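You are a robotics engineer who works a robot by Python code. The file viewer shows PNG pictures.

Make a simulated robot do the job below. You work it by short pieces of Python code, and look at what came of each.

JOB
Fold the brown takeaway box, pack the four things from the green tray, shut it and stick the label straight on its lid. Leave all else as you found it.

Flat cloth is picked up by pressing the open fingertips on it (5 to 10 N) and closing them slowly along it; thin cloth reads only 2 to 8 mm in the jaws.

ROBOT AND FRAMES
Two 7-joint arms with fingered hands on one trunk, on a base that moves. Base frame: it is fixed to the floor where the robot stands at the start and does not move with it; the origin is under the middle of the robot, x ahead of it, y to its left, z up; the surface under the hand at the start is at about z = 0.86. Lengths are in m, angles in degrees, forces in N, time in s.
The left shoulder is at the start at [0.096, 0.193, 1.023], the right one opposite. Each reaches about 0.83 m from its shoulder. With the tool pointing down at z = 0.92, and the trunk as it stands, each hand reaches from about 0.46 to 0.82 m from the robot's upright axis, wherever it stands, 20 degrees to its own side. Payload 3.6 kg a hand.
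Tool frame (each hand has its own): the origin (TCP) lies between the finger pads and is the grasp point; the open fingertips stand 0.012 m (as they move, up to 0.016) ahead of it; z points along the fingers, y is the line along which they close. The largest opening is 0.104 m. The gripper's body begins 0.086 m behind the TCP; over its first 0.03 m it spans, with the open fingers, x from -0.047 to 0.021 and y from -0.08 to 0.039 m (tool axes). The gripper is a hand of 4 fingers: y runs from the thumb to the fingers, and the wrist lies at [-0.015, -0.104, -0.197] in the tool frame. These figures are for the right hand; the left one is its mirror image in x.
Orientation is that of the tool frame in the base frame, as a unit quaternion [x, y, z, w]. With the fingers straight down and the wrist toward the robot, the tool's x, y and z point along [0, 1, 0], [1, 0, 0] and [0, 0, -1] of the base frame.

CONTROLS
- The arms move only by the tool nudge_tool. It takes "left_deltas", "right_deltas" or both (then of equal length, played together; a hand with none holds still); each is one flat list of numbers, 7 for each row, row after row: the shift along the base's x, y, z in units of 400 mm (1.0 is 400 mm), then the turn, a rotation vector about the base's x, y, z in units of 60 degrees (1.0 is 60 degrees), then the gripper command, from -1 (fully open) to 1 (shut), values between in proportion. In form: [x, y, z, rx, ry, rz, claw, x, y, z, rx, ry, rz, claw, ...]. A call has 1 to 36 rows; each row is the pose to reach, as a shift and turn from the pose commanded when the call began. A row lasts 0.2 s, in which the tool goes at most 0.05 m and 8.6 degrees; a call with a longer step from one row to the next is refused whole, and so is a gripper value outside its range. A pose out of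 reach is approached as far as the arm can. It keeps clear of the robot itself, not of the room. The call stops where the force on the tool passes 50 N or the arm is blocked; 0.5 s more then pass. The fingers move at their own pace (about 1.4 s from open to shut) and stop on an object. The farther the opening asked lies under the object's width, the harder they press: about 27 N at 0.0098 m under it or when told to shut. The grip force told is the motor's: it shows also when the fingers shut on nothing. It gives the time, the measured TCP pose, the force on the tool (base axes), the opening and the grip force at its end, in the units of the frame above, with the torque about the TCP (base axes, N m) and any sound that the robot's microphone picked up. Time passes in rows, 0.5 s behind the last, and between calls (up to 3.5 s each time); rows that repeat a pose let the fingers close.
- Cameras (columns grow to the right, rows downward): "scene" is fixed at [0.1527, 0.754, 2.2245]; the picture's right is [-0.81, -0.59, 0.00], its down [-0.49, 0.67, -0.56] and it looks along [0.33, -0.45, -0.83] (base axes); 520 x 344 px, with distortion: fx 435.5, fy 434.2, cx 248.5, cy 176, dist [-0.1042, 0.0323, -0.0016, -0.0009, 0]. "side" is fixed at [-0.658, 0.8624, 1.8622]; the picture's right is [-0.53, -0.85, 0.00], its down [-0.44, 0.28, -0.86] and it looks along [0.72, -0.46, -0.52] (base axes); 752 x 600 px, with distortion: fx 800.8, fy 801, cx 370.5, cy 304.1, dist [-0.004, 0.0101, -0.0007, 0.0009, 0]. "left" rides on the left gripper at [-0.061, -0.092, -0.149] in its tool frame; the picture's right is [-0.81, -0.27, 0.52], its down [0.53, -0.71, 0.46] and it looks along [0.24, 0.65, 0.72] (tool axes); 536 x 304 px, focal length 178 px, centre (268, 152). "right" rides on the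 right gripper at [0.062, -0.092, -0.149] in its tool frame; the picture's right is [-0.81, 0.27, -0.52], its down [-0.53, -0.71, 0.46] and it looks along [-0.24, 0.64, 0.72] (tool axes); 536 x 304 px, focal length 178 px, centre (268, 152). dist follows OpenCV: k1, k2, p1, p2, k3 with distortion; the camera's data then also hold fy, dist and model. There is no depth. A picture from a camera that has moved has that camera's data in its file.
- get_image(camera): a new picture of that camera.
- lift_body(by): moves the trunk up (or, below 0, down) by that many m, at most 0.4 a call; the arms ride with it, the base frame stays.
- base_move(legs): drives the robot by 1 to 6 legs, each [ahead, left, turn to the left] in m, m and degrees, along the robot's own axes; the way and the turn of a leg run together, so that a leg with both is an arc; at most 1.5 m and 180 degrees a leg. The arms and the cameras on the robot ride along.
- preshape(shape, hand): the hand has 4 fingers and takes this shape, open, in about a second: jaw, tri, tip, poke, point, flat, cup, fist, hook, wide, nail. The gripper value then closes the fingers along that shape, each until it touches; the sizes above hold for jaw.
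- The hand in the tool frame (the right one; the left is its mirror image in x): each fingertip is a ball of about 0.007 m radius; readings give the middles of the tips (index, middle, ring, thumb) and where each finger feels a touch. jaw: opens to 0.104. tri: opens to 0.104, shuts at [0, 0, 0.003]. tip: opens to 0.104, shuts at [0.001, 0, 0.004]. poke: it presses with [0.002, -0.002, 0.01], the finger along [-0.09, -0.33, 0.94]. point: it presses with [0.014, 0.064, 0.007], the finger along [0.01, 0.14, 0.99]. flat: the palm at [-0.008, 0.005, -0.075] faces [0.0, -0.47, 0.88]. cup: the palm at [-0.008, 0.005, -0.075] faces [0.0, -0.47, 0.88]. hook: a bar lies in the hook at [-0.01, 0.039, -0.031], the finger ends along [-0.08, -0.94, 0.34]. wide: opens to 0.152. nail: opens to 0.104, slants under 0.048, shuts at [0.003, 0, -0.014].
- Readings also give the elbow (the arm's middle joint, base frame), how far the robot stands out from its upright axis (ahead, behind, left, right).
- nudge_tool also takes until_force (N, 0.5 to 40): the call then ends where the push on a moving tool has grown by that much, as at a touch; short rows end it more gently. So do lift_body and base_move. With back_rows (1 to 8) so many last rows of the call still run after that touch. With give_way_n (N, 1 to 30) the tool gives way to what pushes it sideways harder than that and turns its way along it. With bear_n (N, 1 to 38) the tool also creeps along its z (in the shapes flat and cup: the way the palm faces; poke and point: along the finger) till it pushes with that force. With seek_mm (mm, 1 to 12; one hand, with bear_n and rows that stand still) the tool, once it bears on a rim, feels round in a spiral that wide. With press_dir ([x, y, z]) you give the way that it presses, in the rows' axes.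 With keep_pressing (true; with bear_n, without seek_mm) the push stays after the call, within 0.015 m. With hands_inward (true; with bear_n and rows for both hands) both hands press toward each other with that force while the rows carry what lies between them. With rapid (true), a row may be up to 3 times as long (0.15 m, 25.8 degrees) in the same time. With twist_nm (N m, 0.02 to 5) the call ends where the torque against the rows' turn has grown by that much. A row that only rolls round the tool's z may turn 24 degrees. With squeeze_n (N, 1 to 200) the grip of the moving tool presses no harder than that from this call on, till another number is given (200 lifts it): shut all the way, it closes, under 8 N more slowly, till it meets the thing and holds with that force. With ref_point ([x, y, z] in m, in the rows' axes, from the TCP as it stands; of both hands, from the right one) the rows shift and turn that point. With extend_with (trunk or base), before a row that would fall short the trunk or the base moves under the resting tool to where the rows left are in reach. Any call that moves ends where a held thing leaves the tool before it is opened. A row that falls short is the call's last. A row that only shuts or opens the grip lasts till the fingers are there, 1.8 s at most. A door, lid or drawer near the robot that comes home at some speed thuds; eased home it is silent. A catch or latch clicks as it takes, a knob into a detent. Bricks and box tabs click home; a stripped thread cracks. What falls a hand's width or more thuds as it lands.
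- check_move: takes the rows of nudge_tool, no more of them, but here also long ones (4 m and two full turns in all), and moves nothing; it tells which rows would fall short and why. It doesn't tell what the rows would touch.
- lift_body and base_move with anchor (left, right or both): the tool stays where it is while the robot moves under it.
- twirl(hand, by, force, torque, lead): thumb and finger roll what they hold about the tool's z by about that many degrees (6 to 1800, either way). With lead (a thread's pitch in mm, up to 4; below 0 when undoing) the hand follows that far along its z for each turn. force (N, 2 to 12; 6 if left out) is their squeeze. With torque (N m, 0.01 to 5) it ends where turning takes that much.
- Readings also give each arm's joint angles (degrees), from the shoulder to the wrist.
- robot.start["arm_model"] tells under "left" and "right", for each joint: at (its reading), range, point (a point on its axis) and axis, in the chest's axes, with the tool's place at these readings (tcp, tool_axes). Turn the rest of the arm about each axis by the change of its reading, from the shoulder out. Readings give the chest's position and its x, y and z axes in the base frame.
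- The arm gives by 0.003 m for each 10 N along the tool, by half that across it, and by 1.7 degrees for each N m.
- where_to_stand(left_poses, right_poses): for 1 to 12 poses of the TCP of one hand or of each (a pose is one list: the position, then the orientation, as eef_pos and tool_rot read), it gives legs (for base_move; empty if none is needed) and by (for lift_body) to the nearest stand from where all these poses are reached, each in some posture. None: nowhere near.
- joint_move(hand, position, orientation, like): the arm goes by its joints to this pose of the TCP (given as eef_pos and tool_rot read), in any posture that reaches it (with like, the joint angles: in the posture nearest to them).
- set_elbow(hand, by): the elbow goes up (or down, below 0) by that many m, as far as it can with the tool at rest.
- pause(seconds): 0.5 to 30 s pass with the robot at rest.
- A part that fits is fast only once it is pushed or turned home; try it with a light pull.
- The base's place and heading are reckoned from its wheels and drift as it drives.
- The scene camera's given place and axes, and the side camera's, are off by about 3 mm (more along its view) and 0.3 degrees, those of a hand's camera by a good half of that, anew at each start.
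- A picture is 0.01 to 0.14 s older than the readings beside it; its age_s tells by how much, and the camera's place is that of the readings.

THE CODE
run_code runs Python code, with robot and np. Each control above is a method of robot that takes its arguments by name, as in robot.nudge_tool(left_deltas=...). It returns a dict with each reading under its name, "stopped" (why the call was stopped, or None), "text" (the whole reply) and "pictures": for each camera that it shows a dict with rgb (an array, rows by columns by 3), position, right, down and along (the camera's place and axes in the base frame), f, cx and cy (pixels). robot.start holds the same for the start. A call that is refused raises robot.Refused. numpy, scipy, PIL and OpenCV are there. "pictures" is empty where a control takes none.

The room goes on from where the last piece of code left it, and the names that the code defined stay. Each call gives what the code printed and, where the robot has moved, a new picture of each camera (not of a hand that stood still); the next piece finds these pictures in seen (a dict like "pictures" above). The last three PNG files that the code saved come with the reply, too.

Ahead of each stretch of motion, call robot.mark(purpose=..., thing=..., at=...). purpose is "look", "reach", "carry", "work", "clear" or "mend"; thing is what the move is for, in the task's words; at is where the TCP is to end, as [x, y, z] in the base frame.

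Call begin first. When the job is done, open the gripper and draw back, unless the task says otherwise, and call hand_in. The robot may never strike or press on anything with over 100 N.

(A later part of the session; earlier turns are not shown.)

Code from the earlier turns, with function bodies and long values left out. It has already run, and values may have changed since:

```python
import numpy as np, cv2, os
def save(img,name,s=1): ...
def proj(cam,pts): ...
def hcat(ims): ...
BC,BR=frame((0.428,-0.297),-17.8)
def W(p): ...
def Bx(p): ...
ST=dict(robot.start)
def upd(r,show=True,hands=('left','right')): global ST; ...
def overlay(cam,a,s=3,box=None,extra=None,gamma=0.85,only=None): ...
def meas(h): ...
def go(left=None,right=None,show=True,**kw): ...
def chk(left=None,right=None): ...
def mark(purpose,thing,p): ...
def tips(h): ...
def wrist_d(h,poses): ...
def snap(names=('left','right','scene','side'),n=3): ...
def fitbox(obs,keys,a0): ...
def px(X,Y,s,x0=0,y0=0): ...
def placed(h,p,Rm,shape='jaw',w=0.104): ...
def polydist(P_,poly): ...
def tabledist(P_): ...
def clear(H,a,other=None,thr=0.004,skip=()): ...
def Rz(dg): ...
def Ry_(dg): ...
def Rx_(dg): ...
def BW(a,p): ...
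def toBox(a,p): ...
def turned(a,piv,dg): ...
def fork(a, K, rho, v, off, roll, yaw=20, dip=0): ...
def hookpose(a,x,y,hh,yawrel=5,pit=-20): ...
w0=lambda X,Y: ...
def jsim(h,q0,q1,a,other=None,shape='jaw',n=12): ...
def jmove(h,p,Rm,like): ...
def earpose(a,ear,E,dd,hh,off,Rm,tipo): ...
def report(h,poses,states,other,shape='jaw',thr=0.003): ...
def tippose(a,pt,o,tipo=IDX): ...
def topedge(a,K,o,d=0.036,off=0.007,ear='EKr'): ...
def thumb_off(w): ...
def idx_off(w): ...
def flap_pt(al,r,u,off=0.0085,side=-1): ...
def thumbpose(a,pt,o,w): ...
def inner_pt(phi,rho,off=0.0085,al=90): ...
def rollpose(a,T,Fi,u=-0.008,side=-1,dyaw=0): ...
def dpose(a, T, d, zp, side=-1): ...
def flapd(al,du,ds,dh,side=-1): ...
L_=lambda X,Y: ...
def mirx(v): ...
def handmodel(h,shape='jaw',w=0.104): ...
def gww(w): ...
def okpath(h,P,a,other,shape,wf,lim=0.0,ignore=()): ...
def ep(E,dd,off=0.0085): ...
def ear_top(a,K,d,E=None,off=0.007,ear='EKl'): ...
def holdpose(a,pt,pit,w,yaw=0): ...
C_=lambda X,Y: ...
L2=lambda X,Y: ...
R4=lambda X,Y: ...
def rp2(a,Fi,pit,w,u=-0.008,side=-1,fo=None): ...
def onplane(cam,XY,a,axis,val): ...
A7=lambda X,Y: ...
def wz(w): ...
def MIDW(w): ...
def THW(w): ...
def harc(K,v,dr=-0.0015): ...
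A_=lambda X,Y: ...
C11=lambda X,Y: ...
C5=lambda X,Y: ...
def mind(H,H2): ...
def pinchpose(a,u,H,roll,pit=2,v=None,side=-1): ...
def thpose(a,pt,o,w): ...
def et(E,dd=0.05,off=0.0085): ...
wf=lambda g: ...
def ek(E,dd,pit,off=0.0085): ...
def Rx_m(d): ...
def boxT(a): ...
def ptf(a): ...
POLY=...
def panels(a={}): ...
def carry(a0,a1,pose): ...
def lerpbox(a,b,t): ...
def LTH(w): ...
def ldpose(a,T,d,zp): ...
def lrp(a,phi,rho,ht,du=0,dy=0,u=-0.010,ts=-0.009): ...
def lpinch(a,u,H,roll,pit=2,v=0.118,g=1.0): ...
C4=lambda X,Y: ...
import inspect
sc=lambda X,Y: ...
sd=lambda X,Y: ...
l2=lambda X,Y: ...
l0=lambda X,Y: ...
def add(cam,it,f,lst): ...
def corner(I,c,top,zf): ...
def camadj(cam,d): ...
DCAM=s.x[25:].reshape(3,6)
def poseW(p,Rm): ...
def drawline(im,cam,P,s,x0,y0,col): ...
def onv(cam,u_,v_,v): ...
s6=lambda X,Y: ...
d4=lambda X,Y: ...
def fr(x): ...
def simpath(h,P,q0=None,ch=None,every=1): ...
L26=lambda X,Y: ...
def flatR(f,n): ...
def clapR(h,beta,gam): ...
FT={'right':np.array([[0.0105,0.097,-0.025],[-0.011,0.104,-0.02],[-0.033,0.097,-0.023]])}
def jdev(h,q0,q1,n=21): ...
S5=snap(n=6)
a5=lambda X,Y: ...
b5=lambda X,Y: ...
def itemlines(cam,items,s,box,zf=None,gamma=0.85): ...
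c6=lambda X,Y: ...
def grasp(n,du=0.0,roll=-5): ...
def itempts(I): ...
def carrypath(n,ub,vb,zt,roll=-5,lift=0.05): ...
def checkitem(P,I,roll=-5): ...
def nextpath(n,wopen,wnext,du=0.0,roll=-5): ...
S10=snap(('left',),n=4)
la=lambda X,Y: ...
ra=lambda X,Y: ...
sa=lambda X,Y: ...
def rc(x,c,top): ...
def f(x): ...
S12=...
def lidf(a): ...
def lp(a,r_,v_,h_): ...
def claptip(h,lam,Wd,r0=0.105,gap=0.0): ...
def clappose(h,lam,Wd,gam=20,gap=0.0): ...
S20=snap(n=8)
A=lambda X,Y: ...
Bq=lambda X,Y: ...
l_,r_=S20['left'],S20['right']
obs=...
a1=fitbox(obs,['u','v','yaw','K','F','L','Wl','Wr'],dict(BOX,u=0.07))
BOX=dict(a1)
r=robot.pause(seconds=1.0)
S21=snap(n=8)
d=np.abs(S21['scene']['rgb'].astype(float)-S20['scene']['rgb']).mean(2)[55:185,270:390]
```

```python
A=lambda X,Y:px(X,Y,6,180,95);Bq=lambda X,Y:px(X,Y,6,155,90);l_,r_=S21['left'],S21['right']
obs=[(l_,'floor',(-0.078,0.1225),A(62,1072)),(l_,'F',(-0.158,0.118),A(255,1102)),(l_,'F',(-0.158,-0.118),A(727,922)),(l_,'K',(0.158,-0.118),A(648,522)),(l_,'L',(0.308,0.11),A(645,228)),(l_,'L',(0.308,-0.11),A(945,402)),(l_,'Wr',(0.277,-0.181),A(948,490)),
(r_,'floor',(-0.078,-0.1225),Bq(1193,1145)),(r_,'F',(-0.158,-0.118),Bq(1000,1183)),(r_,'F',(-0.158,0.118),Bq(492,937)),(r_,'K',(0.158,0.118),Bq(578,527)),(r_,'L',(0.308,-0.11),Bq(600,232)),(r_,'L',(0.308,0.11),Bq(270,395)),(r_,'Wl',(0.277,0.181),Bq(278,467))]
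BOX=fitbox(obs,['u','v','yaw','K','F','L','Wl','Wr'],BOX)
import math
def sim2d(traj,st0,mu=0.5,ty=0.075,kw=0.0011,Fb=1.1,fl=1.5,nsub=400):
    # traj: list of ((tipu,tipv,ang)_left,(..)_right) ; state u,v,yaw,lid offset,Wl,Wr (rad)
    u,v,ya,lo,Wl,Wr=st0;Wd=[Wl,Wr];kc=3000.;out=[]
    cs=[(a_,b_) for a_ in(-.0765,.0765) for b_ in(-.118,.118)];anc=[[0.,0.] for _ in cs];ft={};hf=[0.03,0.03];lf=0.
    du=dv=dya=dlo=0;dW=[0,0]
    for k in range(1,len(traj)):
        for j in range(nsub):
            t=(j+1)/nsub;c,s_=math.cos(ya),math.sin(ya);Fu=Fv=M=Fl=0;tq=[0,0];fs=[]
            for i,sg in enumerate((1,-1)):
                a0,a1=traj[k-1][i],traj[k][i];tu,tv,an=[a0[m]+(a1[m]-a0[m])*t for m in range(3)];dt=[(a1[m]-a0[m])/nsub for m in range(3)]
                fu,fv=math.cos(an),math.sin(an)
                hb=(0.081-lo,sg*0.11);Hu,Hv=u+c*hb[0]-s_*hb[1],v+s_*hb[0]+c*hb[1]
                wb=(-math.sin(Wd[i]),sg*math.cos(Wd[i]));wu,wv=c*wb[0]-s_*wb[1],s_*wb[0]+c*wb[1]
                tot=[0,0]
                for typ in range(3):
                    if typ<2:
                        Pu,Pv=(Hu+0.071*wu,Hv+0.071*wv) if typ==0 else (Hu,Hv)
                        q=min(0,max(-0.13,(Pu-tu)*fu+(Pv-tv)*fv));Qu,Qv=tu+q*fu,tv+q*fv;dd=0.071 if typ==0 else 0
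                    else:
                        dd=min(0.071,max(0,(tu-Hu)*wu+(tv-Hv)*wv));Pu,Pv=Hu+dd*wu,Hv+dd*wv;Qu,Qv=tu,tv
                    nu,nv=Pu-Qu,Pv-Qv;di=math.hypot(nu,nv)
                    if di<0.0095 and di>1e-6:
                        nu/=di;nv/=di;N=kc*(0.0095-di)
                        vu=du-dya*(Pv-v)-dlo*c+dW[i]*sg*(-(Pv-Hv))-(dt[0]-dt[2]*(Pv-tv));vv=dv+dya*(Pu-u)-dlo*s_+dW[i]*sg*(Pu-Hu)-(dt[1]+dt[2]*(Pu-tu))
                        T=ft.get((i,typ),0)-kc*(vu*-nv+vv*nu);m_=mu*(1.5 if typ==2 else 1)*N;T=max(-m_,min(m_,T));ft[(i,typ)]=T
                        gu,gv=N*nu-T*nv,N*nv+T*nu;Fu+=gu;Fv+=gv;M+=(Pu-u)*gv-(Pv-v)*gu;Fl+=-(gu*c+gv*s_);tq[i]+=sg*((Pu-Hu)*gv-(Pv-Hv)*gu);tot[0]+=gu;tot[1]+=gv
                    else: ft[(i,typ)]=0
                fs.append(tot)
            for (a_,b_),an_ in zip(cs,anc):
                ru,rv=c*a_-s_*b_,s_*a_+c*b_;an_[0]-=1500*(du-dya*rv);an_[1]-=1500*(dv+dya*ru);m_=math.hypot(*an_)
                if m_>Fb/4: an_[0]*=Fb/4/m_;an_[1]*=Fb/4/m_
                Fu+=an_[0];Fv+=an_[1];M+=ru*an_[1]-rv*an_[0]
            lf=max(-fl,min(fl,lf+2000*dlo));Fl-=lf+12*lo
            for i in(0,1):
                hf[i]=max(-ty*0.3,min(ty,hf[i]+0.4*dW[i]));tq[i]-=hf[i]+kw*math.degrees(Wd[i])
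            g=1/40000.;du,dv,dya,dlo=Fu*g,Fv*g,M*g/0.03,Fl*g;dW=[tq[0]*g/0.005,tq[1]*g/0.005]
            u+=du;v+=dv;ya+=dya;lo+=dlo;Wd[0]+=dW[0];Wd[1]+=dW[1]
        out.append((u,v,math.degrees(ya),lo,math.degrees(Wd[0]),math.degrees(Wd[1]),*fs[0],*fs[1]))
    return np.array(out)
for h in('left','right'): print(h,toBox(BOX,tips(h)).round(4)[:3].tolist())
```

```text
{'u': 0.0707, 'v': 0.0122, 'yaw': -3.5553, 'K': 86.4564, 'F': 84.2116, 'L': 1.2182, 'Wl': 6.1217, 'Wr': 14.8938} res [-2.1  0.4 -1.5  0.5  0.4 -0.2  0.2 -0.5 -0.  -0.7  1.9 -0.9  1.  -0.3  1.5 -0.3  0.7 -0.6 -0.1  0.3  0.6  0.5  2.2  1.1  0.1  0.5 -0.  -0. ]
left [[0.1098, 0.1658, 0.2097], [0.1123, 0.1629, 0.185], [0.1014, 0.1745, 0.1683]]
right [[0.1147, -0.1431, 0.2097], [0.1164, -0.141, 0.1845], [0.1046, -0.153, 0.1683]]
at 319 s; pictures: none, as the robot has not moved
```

```python
def tip2(sg,Wd,beta,sl,lo=0.0,dend=0.033,gap=0.0):
    w=math.radians(Wd);b=math.radians(beta);rho=0.0095+gap
    if Wd<=90-beta:
        hh=-0.071*math.sin(w)+sl*math.cos(b)+rho*math.sin(b);vv=0.11+0.071*math.cos(w)-sl*math.sin(b)+rho*math.cos(b)
    else:
        d=np.interp(Wd,[90-beta,100],[0.071-sl,dend]);hh=-d*math.sin(w)+rho*math.cos(w);vv=0.11+d*math.cos(w)+rho*math.sin(w)
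    return (0.081-lo+hh,sg*vv,-sg*b)
L0=(0.1123,0.1629,math.radians(-38.8));R0_2=(0.1164,-0.1435,math.radians(41.2))
def show(tr,name,pars=((0.5,0.06,1.1),(0.5,0.085,1.1),(0.35,0.075,1.1),(0.8,0.075,1.1),(0.5,0.075,0.9)),full=False):
    print(name)
    for mu,ty,Fb in pars:
        o=sim2d(tr,(0,0,0,0,math.radians(6),math.radians(15)),mu=mu,ty=ty,Fb=Fb,nsub=500)
        print('  ',mu,ty,Fb,'end du %.0f dv %.0f yaw %.1f lid %.0f Wl %.0f Wr %.0f'%(o[-1,0]*1e3,o[-1,1]*1e3,o[-1,2],o[-1,3]*1e3,o[-1,4],o[-1,5]),'| max dv %.0f yaw %.1f Wmax %.0f F %.1f'%(np.abs(o[:,1]).max()*1e3,np.abs(o[:,2]).max(),o[:,4:6].max(),np.abs(o[:,6:]).max()))
        if full: print((o*[1e3,1e3,1,1e3,1,1,1,1,1,1]).round(1))
Ws=[10,15,20,26,33,40,48,56,64,72,80,88,97]
for bl,br in ((25,25),(15,15),(30,12)):
    tr=[(L0,R0_2),(tip2(1,6,39,0.041,gap=.004),tip2(-1,15,41,0.062,gap=.004)),(tip2(1,6,bl,0.035,gap=.004),tip2(-1,15,br,0.035,gap=.004))]
    tr+=[(tip2(1,w,bl,0.035),tip2(-1,max(w,15),br,0.035)) for w in Ws]
    show(tr,'B simultaneous %d %d'%(bl,br))
for bl,br in ((40,22),(30,22)):
    tr=[(L0,R0_2),(L0,tip2(-1,15,41,0.062,gap=.004)),(tip2(1,6,bl,0.038),tip2(-1,15,br,0.04,gap=.004))]
    tr+=[(tip2(1,6,bl,0.038),tip2(-1,w,br,0.04,dend=0.025)) for w in Ws[2:-2]]
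    tr+=[(tip2(1,w,bl,0.038),tip2(-1,max(w,80),br,0.04,dend=0.025)) for w in Ws]
    show(tr,'A right first %d %d'%(bl,br))
```

```text
B simultaneous 25 25
   0.5 0.06 1.1 end du -3 dv -0 yaw -0.5 lid 0 Wl 92 Wr 95 | max dv 3 yaw 0.5 Wmax 95 F 7.8
   0.5 0.085 1.1 end du -3 dv -0 yaw -0.5 lid 0 Wl 91 Wr 94 | max dv 3 yaw 0.5 Wmax 94 F 8.6
   0.35 0.075 1.1 end du -14 dv 3 yaw -1.3 lid -0 Wl 93 Wr 85 | max dv 6 yaw 1.9 Wmax 93 F 13.5
   0.8 0.075 1.1 end du 3 dv -2 yaw -0.2 lid 0 Wl 91 Wr 96 | max dv 3 yaw 0.7 Wmax 96 F 8.5
   0.5 0.075 0.9 end du -4 dv -0 yaw -0.6 lid 0 Wl 92 Wr 94 | max dv 4 yaw 0.6 Wmax 94 F 8.6
B simultaneous 15 15
   0.5 0.06 1.1 end du 5 dv -1 yaw -0.5 lid 0 Wl 91 Wr 96 | max dv 3 yaw 0.5 Wmax 96 F 7.6
   0.5 0.085 1.1 end du 5 dv -1 yaw -0.5 lid 0 Wl 91 Wr 95 | max dv 3 yaw 0.5 Wmax 95 F 8.0
   0.35 0.075 1.1 end du -0 dv 0 yaw -1.0 lid -0 Wl 92 Wr 94 | max dv 3 yaw 1.0 Wmax 94 F 7.7
   0.8 0.075 1.1 end du 5 dv -1 yaw -0.7 lid 0 Wl 91 Wr 95 | max dv 3 yaw 0.7 Wmax 95 F 7.9
   0.5 0.075 0.9 end du 4 dv -1 yaw -0.7 lid 0 Wl 91 Wr 95 | max dv 4 yaw 0.7 Wmax 95 F 7.6
B simultaneous 30 12
   0.5 0.06 1.1 end du -1 dv -5 yaw 1.5 lid 0 Wl 87 Wr 99 | max dv 5 yaw 1.6 Wmax 99 F 7.3
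   0.5 0.085 1.1 end du -1 dv -6 yaw 1.6 lid 0 Wl 85 Wr 100 | max dv 6 yaw 1.7 Wmax 100 F 7.9
   0.35 0.075 1.1 end du -29 dv -7 yaw 11.9 lid 0 Wl 49 Wr 88 | max dv 7 yaw 11.9 Wmax 88 F 5.3
   0.8 0.075 1.1 end du 2 dv -4 yaw 0.0 lid 0 Wl 88 Wr 99 | max dv 4 yaw 0.3 Wmax 99 F 7.5
   0.5 0.075 0.9 end du -1 dv -6 yaw 1.6 lid 0 Wl 84 Wr 101 | max dv 6 yaw 1.8 Wmax 101 F 7.6
A right first 40 22
   0.5 0.06 1.1 end du -33 dv -3 yaw 7.9 lid 0 Wl 42 Wr 73 | max dv 22 yaw 7.9 Wmax 73 F 4.1
   0.5 0.085 1.1 end du -61 dv 27 yaw 15.7 lid 1 Wl 29 Wr 39 | max dv 32 yaw 15.7 Wmax 41 F 3.7
   0.35 0.075 1.1 end du -74 dv 37 yaw 14.9 lid 0 Wl 10 Wr 21 | max dv 39 yaw 14.9 Wmax 31 F 2.9
   0.8 0.075 1.1 end du -3 dv -8 yaw 3.9 lid -0 Wl 81 Wr 99 | max dv 8 yaw 3.9 Wmax 99 F 9.5
   0.5 0.075 0.9 end du -71 dv 34 yaw 14.6 lid 0 Wl 17 Wr 27 | max dv 36 yaw 14.6 Wmax 35 F 3.3
A right first 30 22
   0.5 0.06 1.1 end du -4 dv -5 yaw 3.2 lid -0 Wl 88 Wr 94 | max dv 5 yaw 3.2 Wmax 94 F 9.3
   0.5 0.085 1.1 end du -4 dv -5 yaw 3.0 lid -0 Wl 87 Wr 94 | max dv 5 yaw 3.0 Wmax 94 F 10.2
   0.35 0.075 1.1 end du -24 dv -4 yaw 2.1 lid -0 Wl 63 Wr 75 | max dv 12 yaw 2.1 Wmax 75 F 23.1
   0.8 0.075 1.1 end du -0 dv -3 yaw 2.5 lid 0 Wl 92 Wr 92 | max dv 3 yaw 2.5 Wmax 92 F 8.4
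   0.5 0.075 0.9 end du -4 dv -5 yaw 3.0 lid -0 Wl 87 Wr 95 | max dv 5 yaw 3.0 Wmax 95 F 10.0
at 319 s; pictures: none, as the robot has not moved
```

```python
# W, beta, push-away
plan=[(10,22,0),(15,22,0),(21,22,0),(28,22,0),(36,22,0),(45,22,0),(54,23,0.002),(62,26,0.008),(70,30,0.018),(78,34,0.032),(85,37,0.047),(91,40,0.06),(97,40,0.07)]
def sh_(t,d): return (t[0]+d,t[1],t[2])
pre=[(tip2(1,6,33,0.039,gap=.004),tip2(-1,15,35,0.053,gap=.005)),(tip2(1,6,27,0.037,gap=.004),tip2(-1,13,28,0.043,gap=.005)),(tip2(1,6,22,0.035,gap=.002),tip2(-1,12,22,0.035,gap=.002))]
tr=[(L0,R0_2)]+pre+[(sh_(tip2(1,w,b,0.035),d),sh_(tip2(-1,max(w,13),b,0.035),d)) for w,b,d in plan]
for mu,ty,Fb in ((0.5,0.075,1.1),(0.35,0.085,1.0),(0.8,0.06,1.1)):
    o=sim2d(tr,(0,0,0,0,math.radians(6),math.radians(15)),mu=mu,ty=ty,Fb=Fb,nsub=3000);print(mu,ty);print((o*[1e3,1e3,1,1e3,1,1,1,1,1,1]).round(1)[2::2]);print((o[-1]*[1e3,1e3,1,1e3,1,1,1,1,1,1]).round(1))
def pose2(h,t,gam=15,z=0.185):
    Rm=clapR(h,abs(math.degrees(t[2])),gam);return BW(BOX,(t[0],t[1],z))-Rm@FT[h][1],Rm,-1
PP={h:[pose2(h,t[i],gam=max(15,19-2*k)) for k,t in enumerate(tr[1:])] for i,h in enumerate(('left','right'))}
for h in PP: print(wrist_d(h,PP[h]))
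c=chk(PP['left'],PP['right'])
```

```text
0.5 0.075
[[-0.  -0.  -0.   0.   2.1  9.2 -0.1 -0.2  0.   0. ]
 [ 0.  -1.  -0.1  0.  11.7 14.8 -0.3 -4.7  0.3  3.6]
 [ 0.3 -1.1 -0.2 -0.3 25.9 28.   0.3 -4.4  0.3  3.9]
 [ 0.3 -1.1 -0.2 -0.1 43.6 45.2  0.2 -2.9  0.1  2.7]
 [ 0.2 -1.  -0.2 -0.  58.  59.3  0.  -2.4  0.   2.4]
 [ 0.2 -1.  -0.2  0.2 51.7 52.8 -0.2 -1.3 -0.2  1.3]
 [ 0.2 -1.  -0.2  0.  38.  38.9 -0.  -0.2 -0.   0.2]]
[ 0.2 -1.  -0.2  0.1 35.1 36.  -0.1 -0.2 -0.1  0.2]
0.35 0.085
[[-0.  -0.  -0.   0.   2.1  9.2 -0.1 -0.2  0.   0. ]
 [-0.9 -1.6 -0.2  0.3 10.9 15.3 -0.6 -3.  -0.1  2.3]
 [-1.3 -2.  -0.2  0.2 24.2 28.2 -0.2 -3.8 -0.2  3.2]
 [-1.3 -1.9 -0.2  0.2 42.2 45.3 -0.1 -2.8 -0.3  2.5]
 [-1.4 -1.9 -0.2  0.3 56.7 59.2 -0.3 -2.4 -0.3  2.4]
 [-1.4 -1.9 -0.2  0.3 50.3 52.5 -0.4 -1.3 -0.3  1.3]
 [-1.3 -1.9 -0.2  0.  36.7 38.7 -0.  -0.1 -0.   0.1]]
[-1.3 -1.9 -0.2  0.1 33.8 35.8 -0.1 -0.1 -0.1  0.2]
0.8 0.06
[[-0.  -0.  -0.   0.   2.   9.2 -0.1 -0.2  0.   0. ]
 [ 0.8 -0.9  0.3 -0.4 12.  14.7  0.1 -5.8  0.6  5.1]
 [ 2.6 -1.1  0.2 -0.5 26.8 29.2  0.5 -4.   0.5  3.8]
 [ 3.2 -1.2  0.1 -0.4 44.4 46.5  0.5 -2.9  0.2  2.6]
 [10.4 -1.4 -0.1 -0.5 61.5 63.6  0.6 -2.5  0.5  2.9]
 [30.9 -0.5  0.1 -0.6 74.7 76.1  0.6 -4.7  0.6  4.7]
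 [57.6 -0.6  0.1 -0.6 87.2 88.8  0.6 -5.1  0.6  5.1]]
[67.3 -0.5  0.1 -0.6 93.4 94.9  0.6 -5.4  0.6  5.4]
[0.364 0.342 0.322 0.317 0.311 0.304 0.296 0.287 0.277 0.273 0.28  0.3   0.324 0.347 0.369 0.376]
[0.339 0.313 0.288 0.285 0.283 0.276 0.268 0.259 0.25  0.245 0.253 0.272 0.296 0.319 0.34  0.348]
every row is in reach
left fingertips at the last pose, as now bent (base frame): [[0.647, -0.237, 1.07], [0.649, -0.242, 1.045], [0.645, -0.228, 1.027], [0.63, -0.204, 1.109]]
right fingertips at the last pose, as now bent (base frame): [[0.56, -0.458, 1.07], [0.564, -0.455, 1.045], [0.55, -0.463, 1.028], [0.524, -0.47, 1.109]]
at 319 s; pictures: scene, side
```

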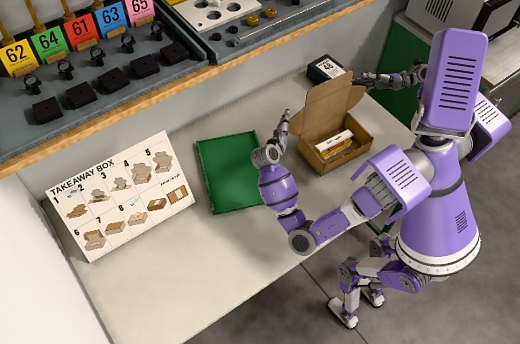

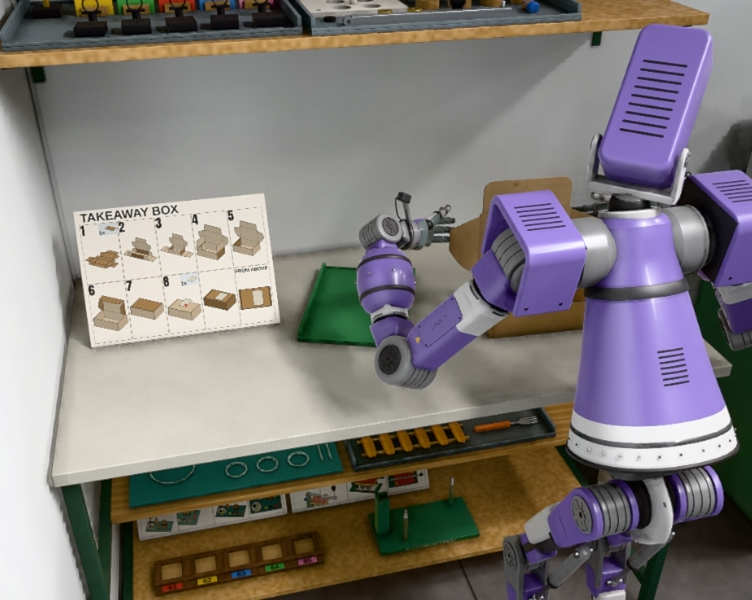

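```python
plan=[(10,22),(15,22),(21,22),(28,22),(36,22),(45,22),(54,23),(62,26),(70,30),(78,34),(85,37),(91,40),(97,40)]
tr=[(L0,R0_2)]+pre+[(tip2(1,w,b,0.035),tip2(-1,max(w,13),b,0.035)) for w,b in plan]
for mu,ty,Fb in ((0.5,0.075,1.1),(0.35,0.085,1.0)):
    o=sim2d(tr,(0,0,0,0,math.radians(6),math.radians(15)),mu=mu,ty=ty,Fb=Fb,nsub=2000);print((o[-1]*[1e3,1e3,1,1e3,1,1,1,1,1,1]).round(1))
PP={h:[pose2(h,t[i],gam=max(15,19-2*k)) for k,t in enumerate(tr[1:])] for i,h in enumerate(('left','right'))}
c=chk(PP['left'],PP['right'])
if 'every row' in c['text']:
    mark('work','wings of the lid',PP['left'][-1][0])
    r=go(PP['left'][:9],PP['right'][:9])
    print(Bx(r['left_elbow']),Bx(r['right_elbow']))
    S22=snap(n=5);a=dict(BOX,Wl=45,Wr=45)
    save(overlay(S22['left'],a,5.5,(170,70,420,300)),'a.png');save(overlay(S22['right'],a,5.5,(116,70,366,300)),'b.png')
```

```text
[-2.7 -0.  -0.3  0.5 93.2 94.4 -0.4 -6.1 -0.7  6.5]
[-5.6 -0.4  0.1  0.5 92.9 94.2 -0.5 -7.3 -0.5  7.3]
every row is in reach
left fingertips at the last pose, as now bent (base frame): [[0.582, -0.212, 1.07], [0.584, -0.217, 1.045], [0.58, -0.202, 1.027], [0.565, -0.179, 1.109]]
right fingertips at the last pose, as now bent (base frame): [[0.495, -0.432, 1.07], [0.499, -0.43, 1.045], [0.485, -0.437, 1.028], [0.459, -0.445, 1.109]]
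t 321.1 stopped: None
  left B [0.0483 0.1397 1.0774] y [ 0.97  0.07 -0.23] z [ 0.04 -0.99 -0.12] F_B [ 0.9  3.7 -0.6] w 0.0002 gf 0.1 q [15.5, 26.5, 14.9, 136.9, 78.6, -63.8, 64.5]
  right B [ 0.0288 -0.1106  1.0773] y [ 0.96 -0.19 -0.22] z [ 0.16  0.98 -0.13] F_B [-0.6 -3.4 -0.7] w 0.0003 gf 0.0 q [9.6, 17.9, 24.2, 143.4, 75.2, -69.2, 64.2]
  > left_touch: [-, [0.0103, 0.0805, -0.0329], [0.0325, 0.0836, -0.0297], -]
  > right_touch: [-, -, [-0.0322, 0.0715, -0.0393], -]
  > left joints allow a turn about the tool's z of: [220.0, -160.0]
  > right joints allow a turn about the tool's z of: [10.0, -230.0]
[-0.3016  0.3653  0.9451] [-0.3354 -0.2745  0.9294]
at 321 s; pictures: scene, right, left, side, a.png, b.png
```

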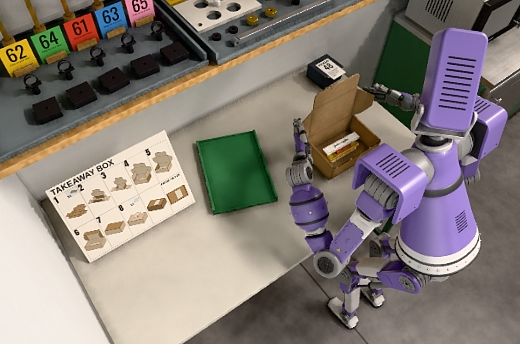

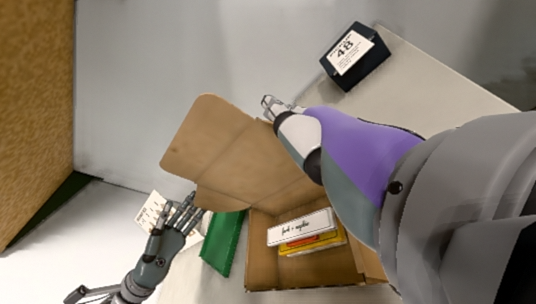

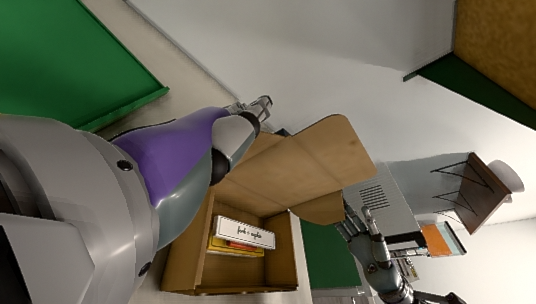

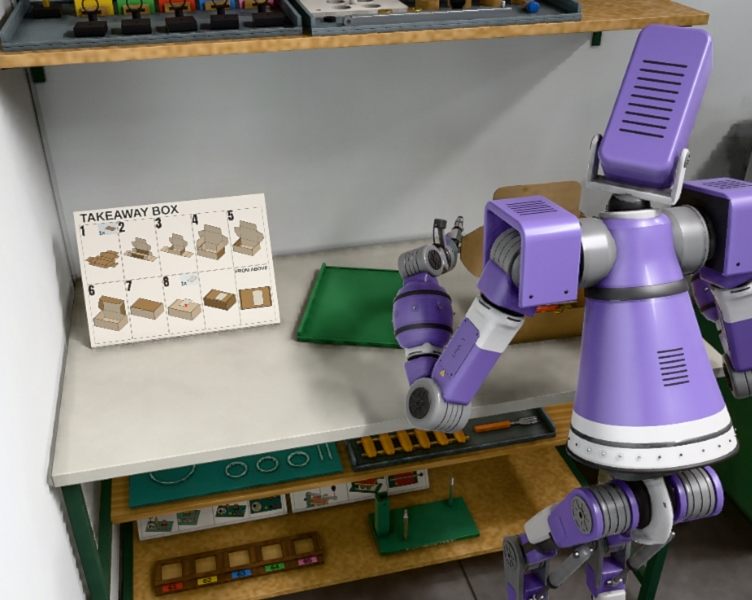

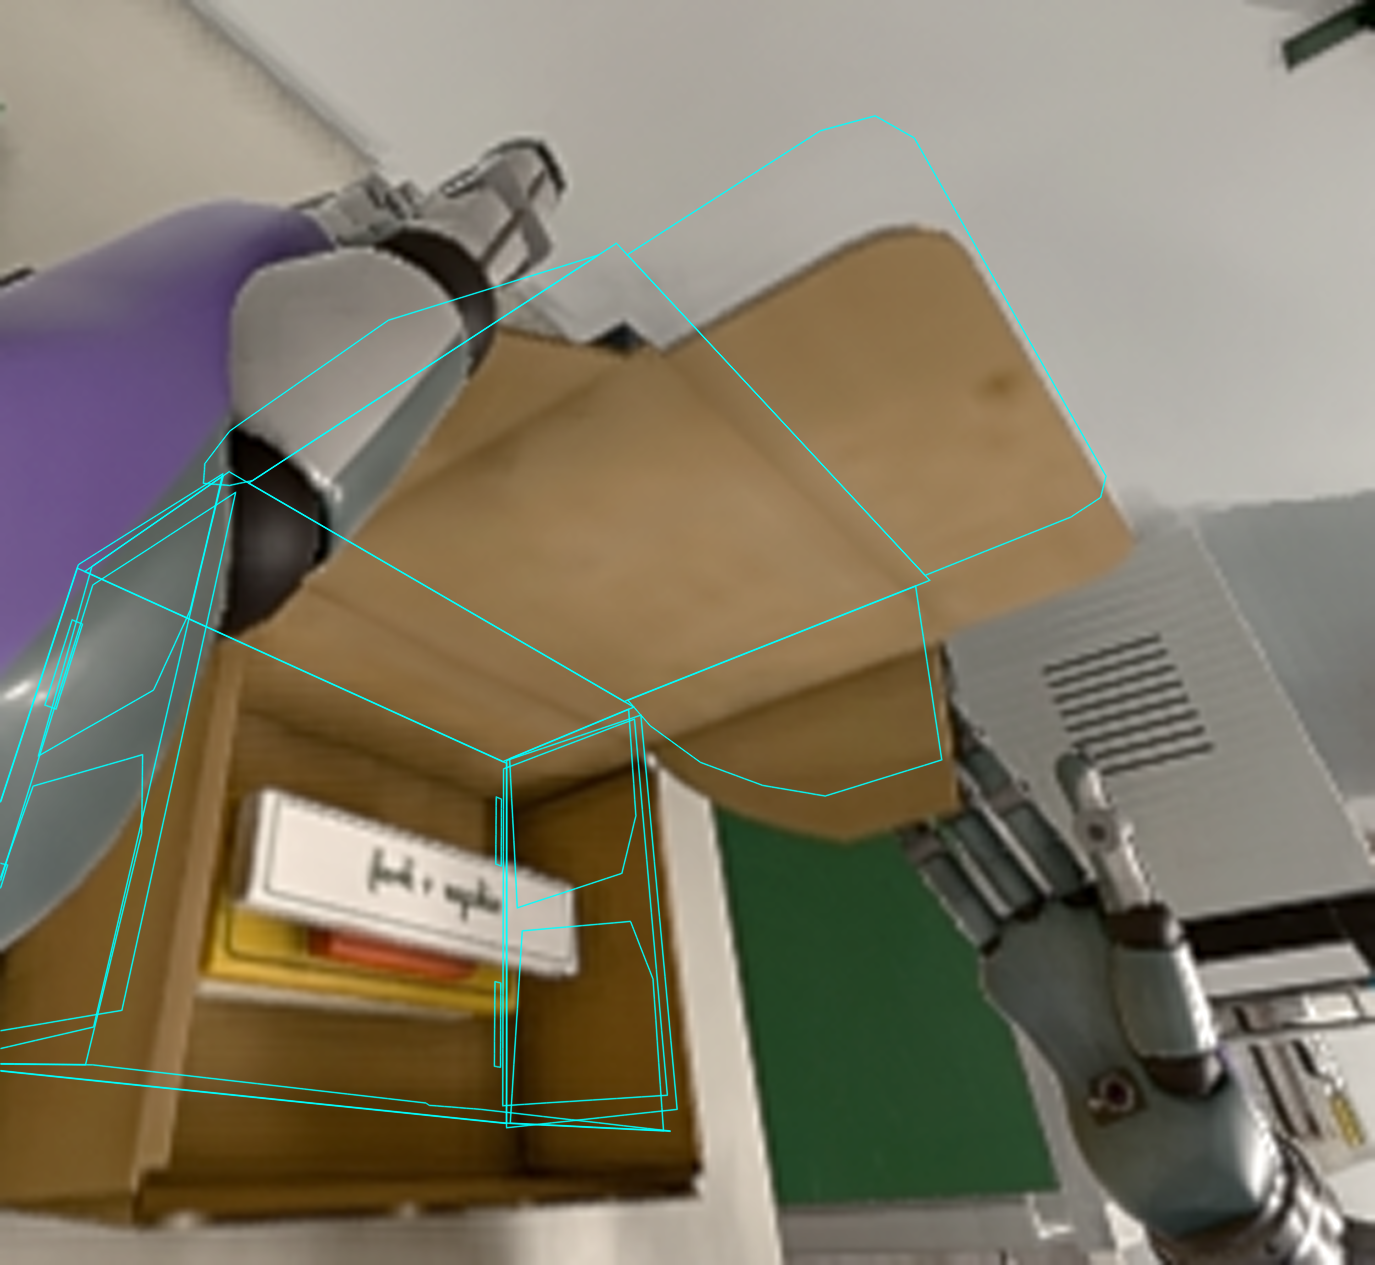

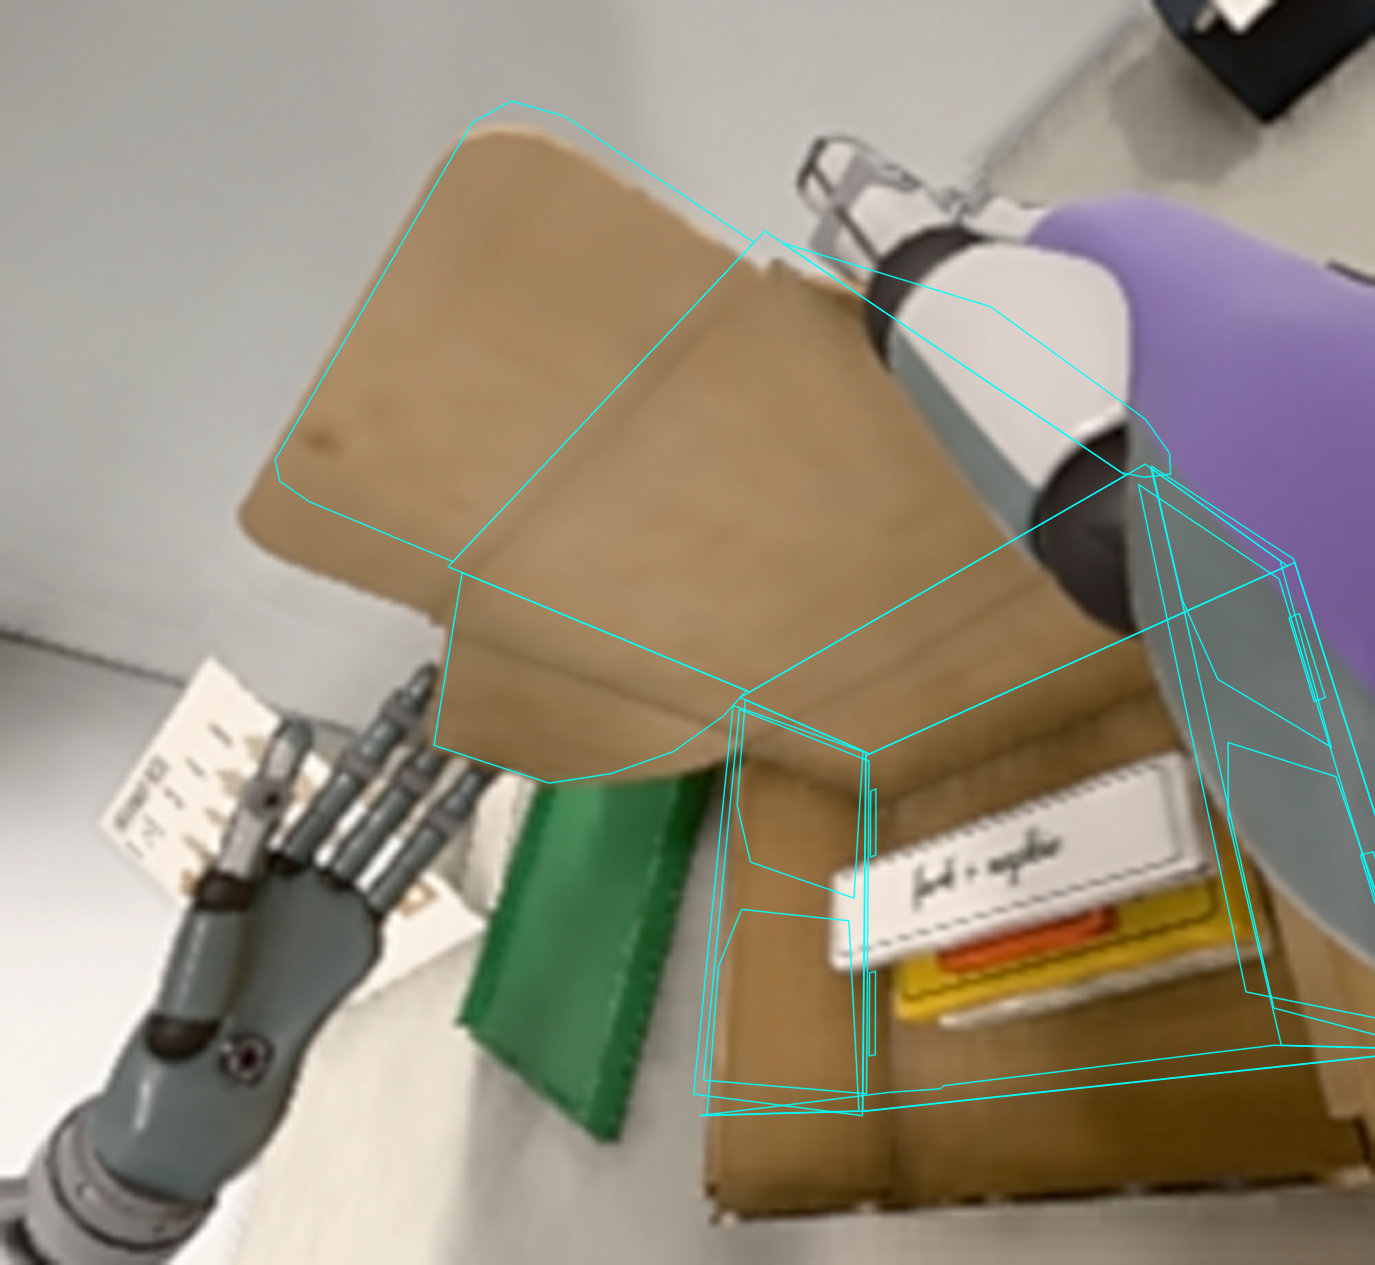

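```python
A=lambda X,Y:px(X,Y,5.5,170,70);Bq=lambda X,Y:px(X,Y,5.5,116,70);l_,r_=S22['left'],S22['right']
obs=[(l_,'F',(-0.158,0.118),A(137,1222)),(l_,'F',(-0.158,-0.118),A(700,1192)),(l_,'K',(0.158,-0.118),A(652,750)),(l_,'L',(0.308,0.11),A(648,348)),(l_,'L',(0.308,-0.11),A(945,635)),(l_,'Wr',(0.277,-0.181),A(957,808)),(l_,'Wr',(0.224,-0.181),A(848,843)),(l_,'floor',(0.075,-0.1135),A(517,812)),
(r_,'F',(-0.158,0.118),Bq(713,1220)),(r_,'K',(0.158,0.118),Bq(735,752)),(r_,'L',(0.308,-0.11),Bq(776,262)),(r_,'L',(0.308,0.11),Bq(432,620)),(r_,'Wl',(0.277,0.181),Bq(436,745)),(r_,'floor',(0.075,0.1135),Bq(888,803))]
BOX0=dict(BOX)
BOX=fitbox(obs,['u','v','yaw','K','L','Wl','Wr'],dict(BOX,u=0.05,Wl=20,Wr=50))
for h in('left','right'):
    p,Rm=meas(h);print(h,toBox(BOX,tips(h)).round(3)[:3].tolist(),[toBox(BOX,p+Rm@np.array(t)).round(3) for t in ST[h+'_touch'] if t is not None and not isinstance(t,str)],clear(placed(h,p,Rm,'flat'),BOX,thr=0.01))
save(overlay(l_,BOX,5.5,(170,70,420,300)),'a.png');save(overlay(r_,BOX,5.5,(116,70,366,300)),'b.png')
```

```text
{'u': 0.0469, 'v': 0.0002, 'yaw': -0.9791, 'K': 87.1235, 'L': 1.1677, 'Wl': 10.3792, 'Wr': 43.4778} res [-1.1  1.2  0.1  0.1 -0.6  0.3 -0.  -0.6  1.6  0.   1.2  0.2 -0.5 -0.3 -1.3 -1.7  0.9 -1.5  2.1 -0.2  0.9 -0.4  0.6  0.8 -0.7 -0.2  0.2  0.2]
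left [[0.094, 0.171, 0.209], [0.099, 0.169, 0.186], [0.085, 0.175, 0.166]] [array([0.073, 0.18 , 0.193]), array([0.071, 0.179, 0.17 ])] ['idx-Wl 3', 'mid-Wl -4', 'ring-Wl -4']
right [[0.077, -0.151, 0.21], [0.081, -0.148, 0.187], [0.066, -0.155, 0.167]] [array([ 0.039, -0.165,  0.175])] ['idx-Wr 6', 'mid-Wr -6', 'ring-Wr -4']
at 321 s; pictures: a.png, b.png
```

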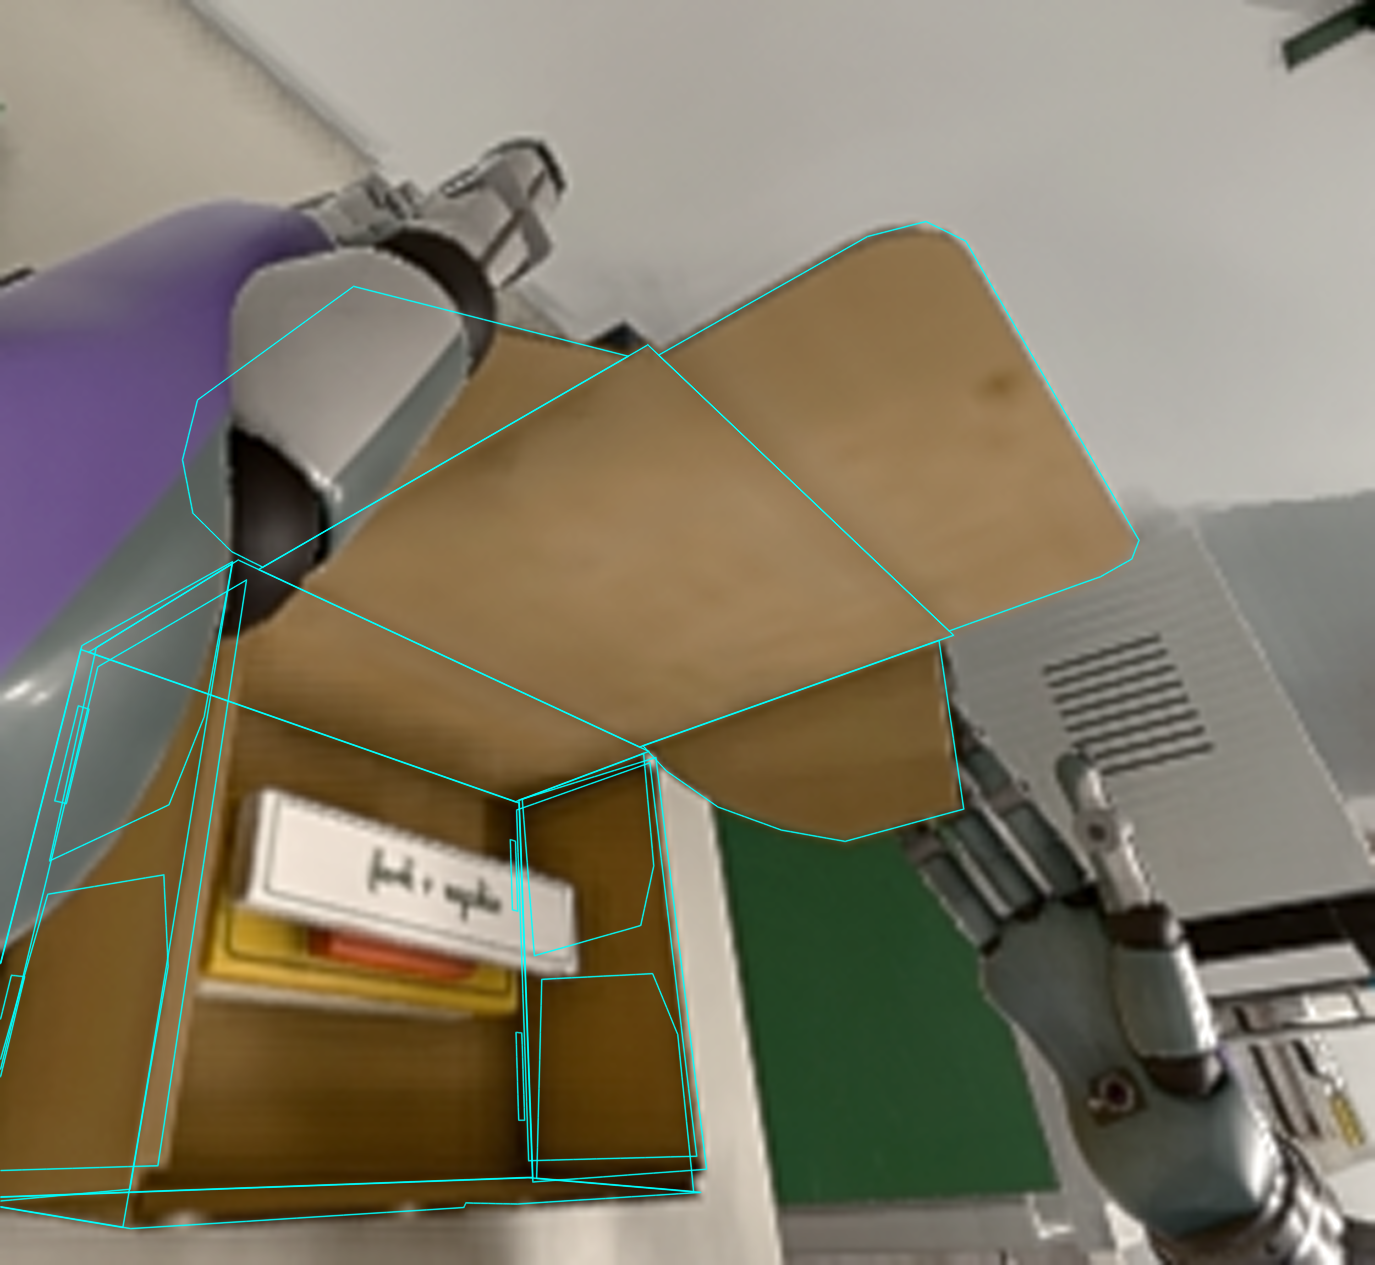

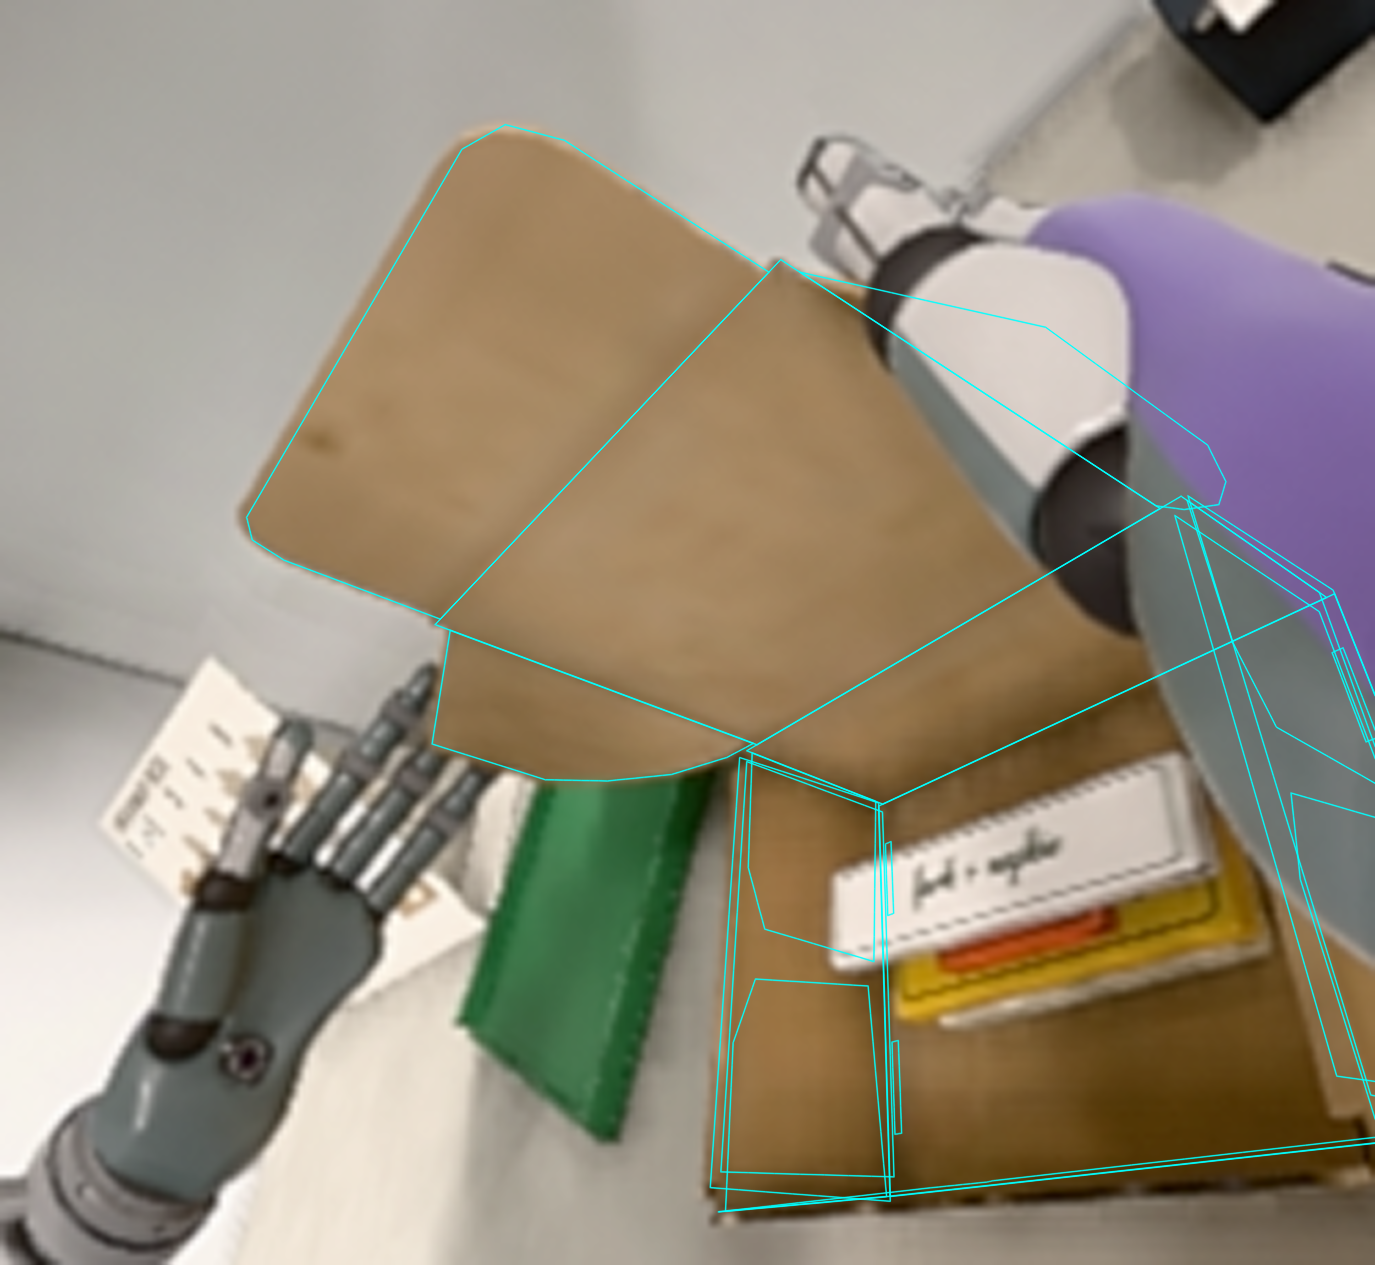

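```python
print(ST['left_fingertips'],ST['right_fingertips'],ST['trunk travel left (down, up)'])
src=inspect.getsource(sim2d).replace('kc=3000.','kc=KC').replace('0.0095','RHO');exec(src.replace('def sim2d','def sim2e'))
tr0=tr[:10]
for KC,RHO in ((1500,0.006),):
  for mu,ty,kw,Fb in ((0.5,0.11,0.0008,1.1),(0.35,0.11,0.0008,1.1),(0.8,0.11,0.0008,1.1),(0.5,0.13,0.0006,0.9)):
    o=sim2e(tr0,(0,0,0,0,math.radians(6),math.radians(15)),mu=mu,ty=ty,kw=kw,Fb=Fb,fl=2.0,nsub=3000);print(KC,RHO,mu,ty,(o[-1]*[1e3,1e3,1,1e3,1,1,1,1,1,1]).round(1))
print('seen',toBox(BOX0,(BOX['u'],BOX['v'],0))[:2]*1e3,BOX['yaw']-BOX0['yaw'])
```

```text
[[-0.0115, 0.0962, -0.0251], [0.0098, 0.1066, -0.0202], [0.0323, 0.0979, -0.0241], [-0.0393, 0.0559, -0.0472]] [[0.0117, 0.0973, -0.0248], [-0.0097, 0.1058, -0.0189], [-0.0328, 0.0971, -0.0244], [0.0399, 0.0563, -0.0478]] [-0.451, 0.085]
1500 0.006 0.5 0.11 [-0.6 -1.5 -0.  -0.3 38.4 41.1  0.3 -3.8  0.3  3.6]
1500 0.006 0.35 0.11 [-1.3 -1.6  0.1  0.2 38.2 41.  -0.2 -3.3 -0.1  3.1]
1500 0.006 0.8 0.11 [ 2.  -1.9 -0.1 -0.5 39.  42.3  0.5 -4.   0.6  3.9]
1500 0.006 0.5 0.13 [-0.1 -3.3 -0.2 -0.3 36.9 42.5  0.3 -4.3  0.3  3.8]
seen [-23.0839 -13.487 ] 2.576285472837975
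at 321 s; pictures: none, as the robot has not moved
```

```python
S23=snap(n=12)
def zoomat(cam,p,half,s,a=None,gamma=0.75):
    c=proj(cam,W(p));b=(int(c[0]-half),int(c[1]-half),int(c[0]+half),int(c[1]+half));return overlay(cam,a,s,b,gamma=gamma)
pL=BW(BOX,(0.078,0.118,0.085));pR=BW(BOX,(0.078,-0.118,0.085))
save(np.vstack([hcat([zoomat(S23['right'],pL,20,16),zoomat(S23['left'],pR,20,16)]),hcat([zoomat(camadj(S23['scene'],DCAM[0]),pL,20,16),zoomat(camadj(S23['scene'],DCAM[0]),pR,20,16)])]),'a.png')
save(hcat([zoomat(S5['left'],BW(dict(u=0.1224,v=0.017,yaw=-2.3),(0.078,0.118,0.085)),25,14),zoomat(S12['left'],BW(dict(u=0.1224,v=0.017,yaw=-2.3),(0.078,0.118,0.085)),25,14)]),'b.png')
save(zoomat(S10['left'],BW(dict(u=0.1224,v=0.017,yaw=-2.3),(0.078,-0.118,0.085)),35,12),'c.png')
```

```text
at 321 s; pictures: a.png, b.png, c.png
```

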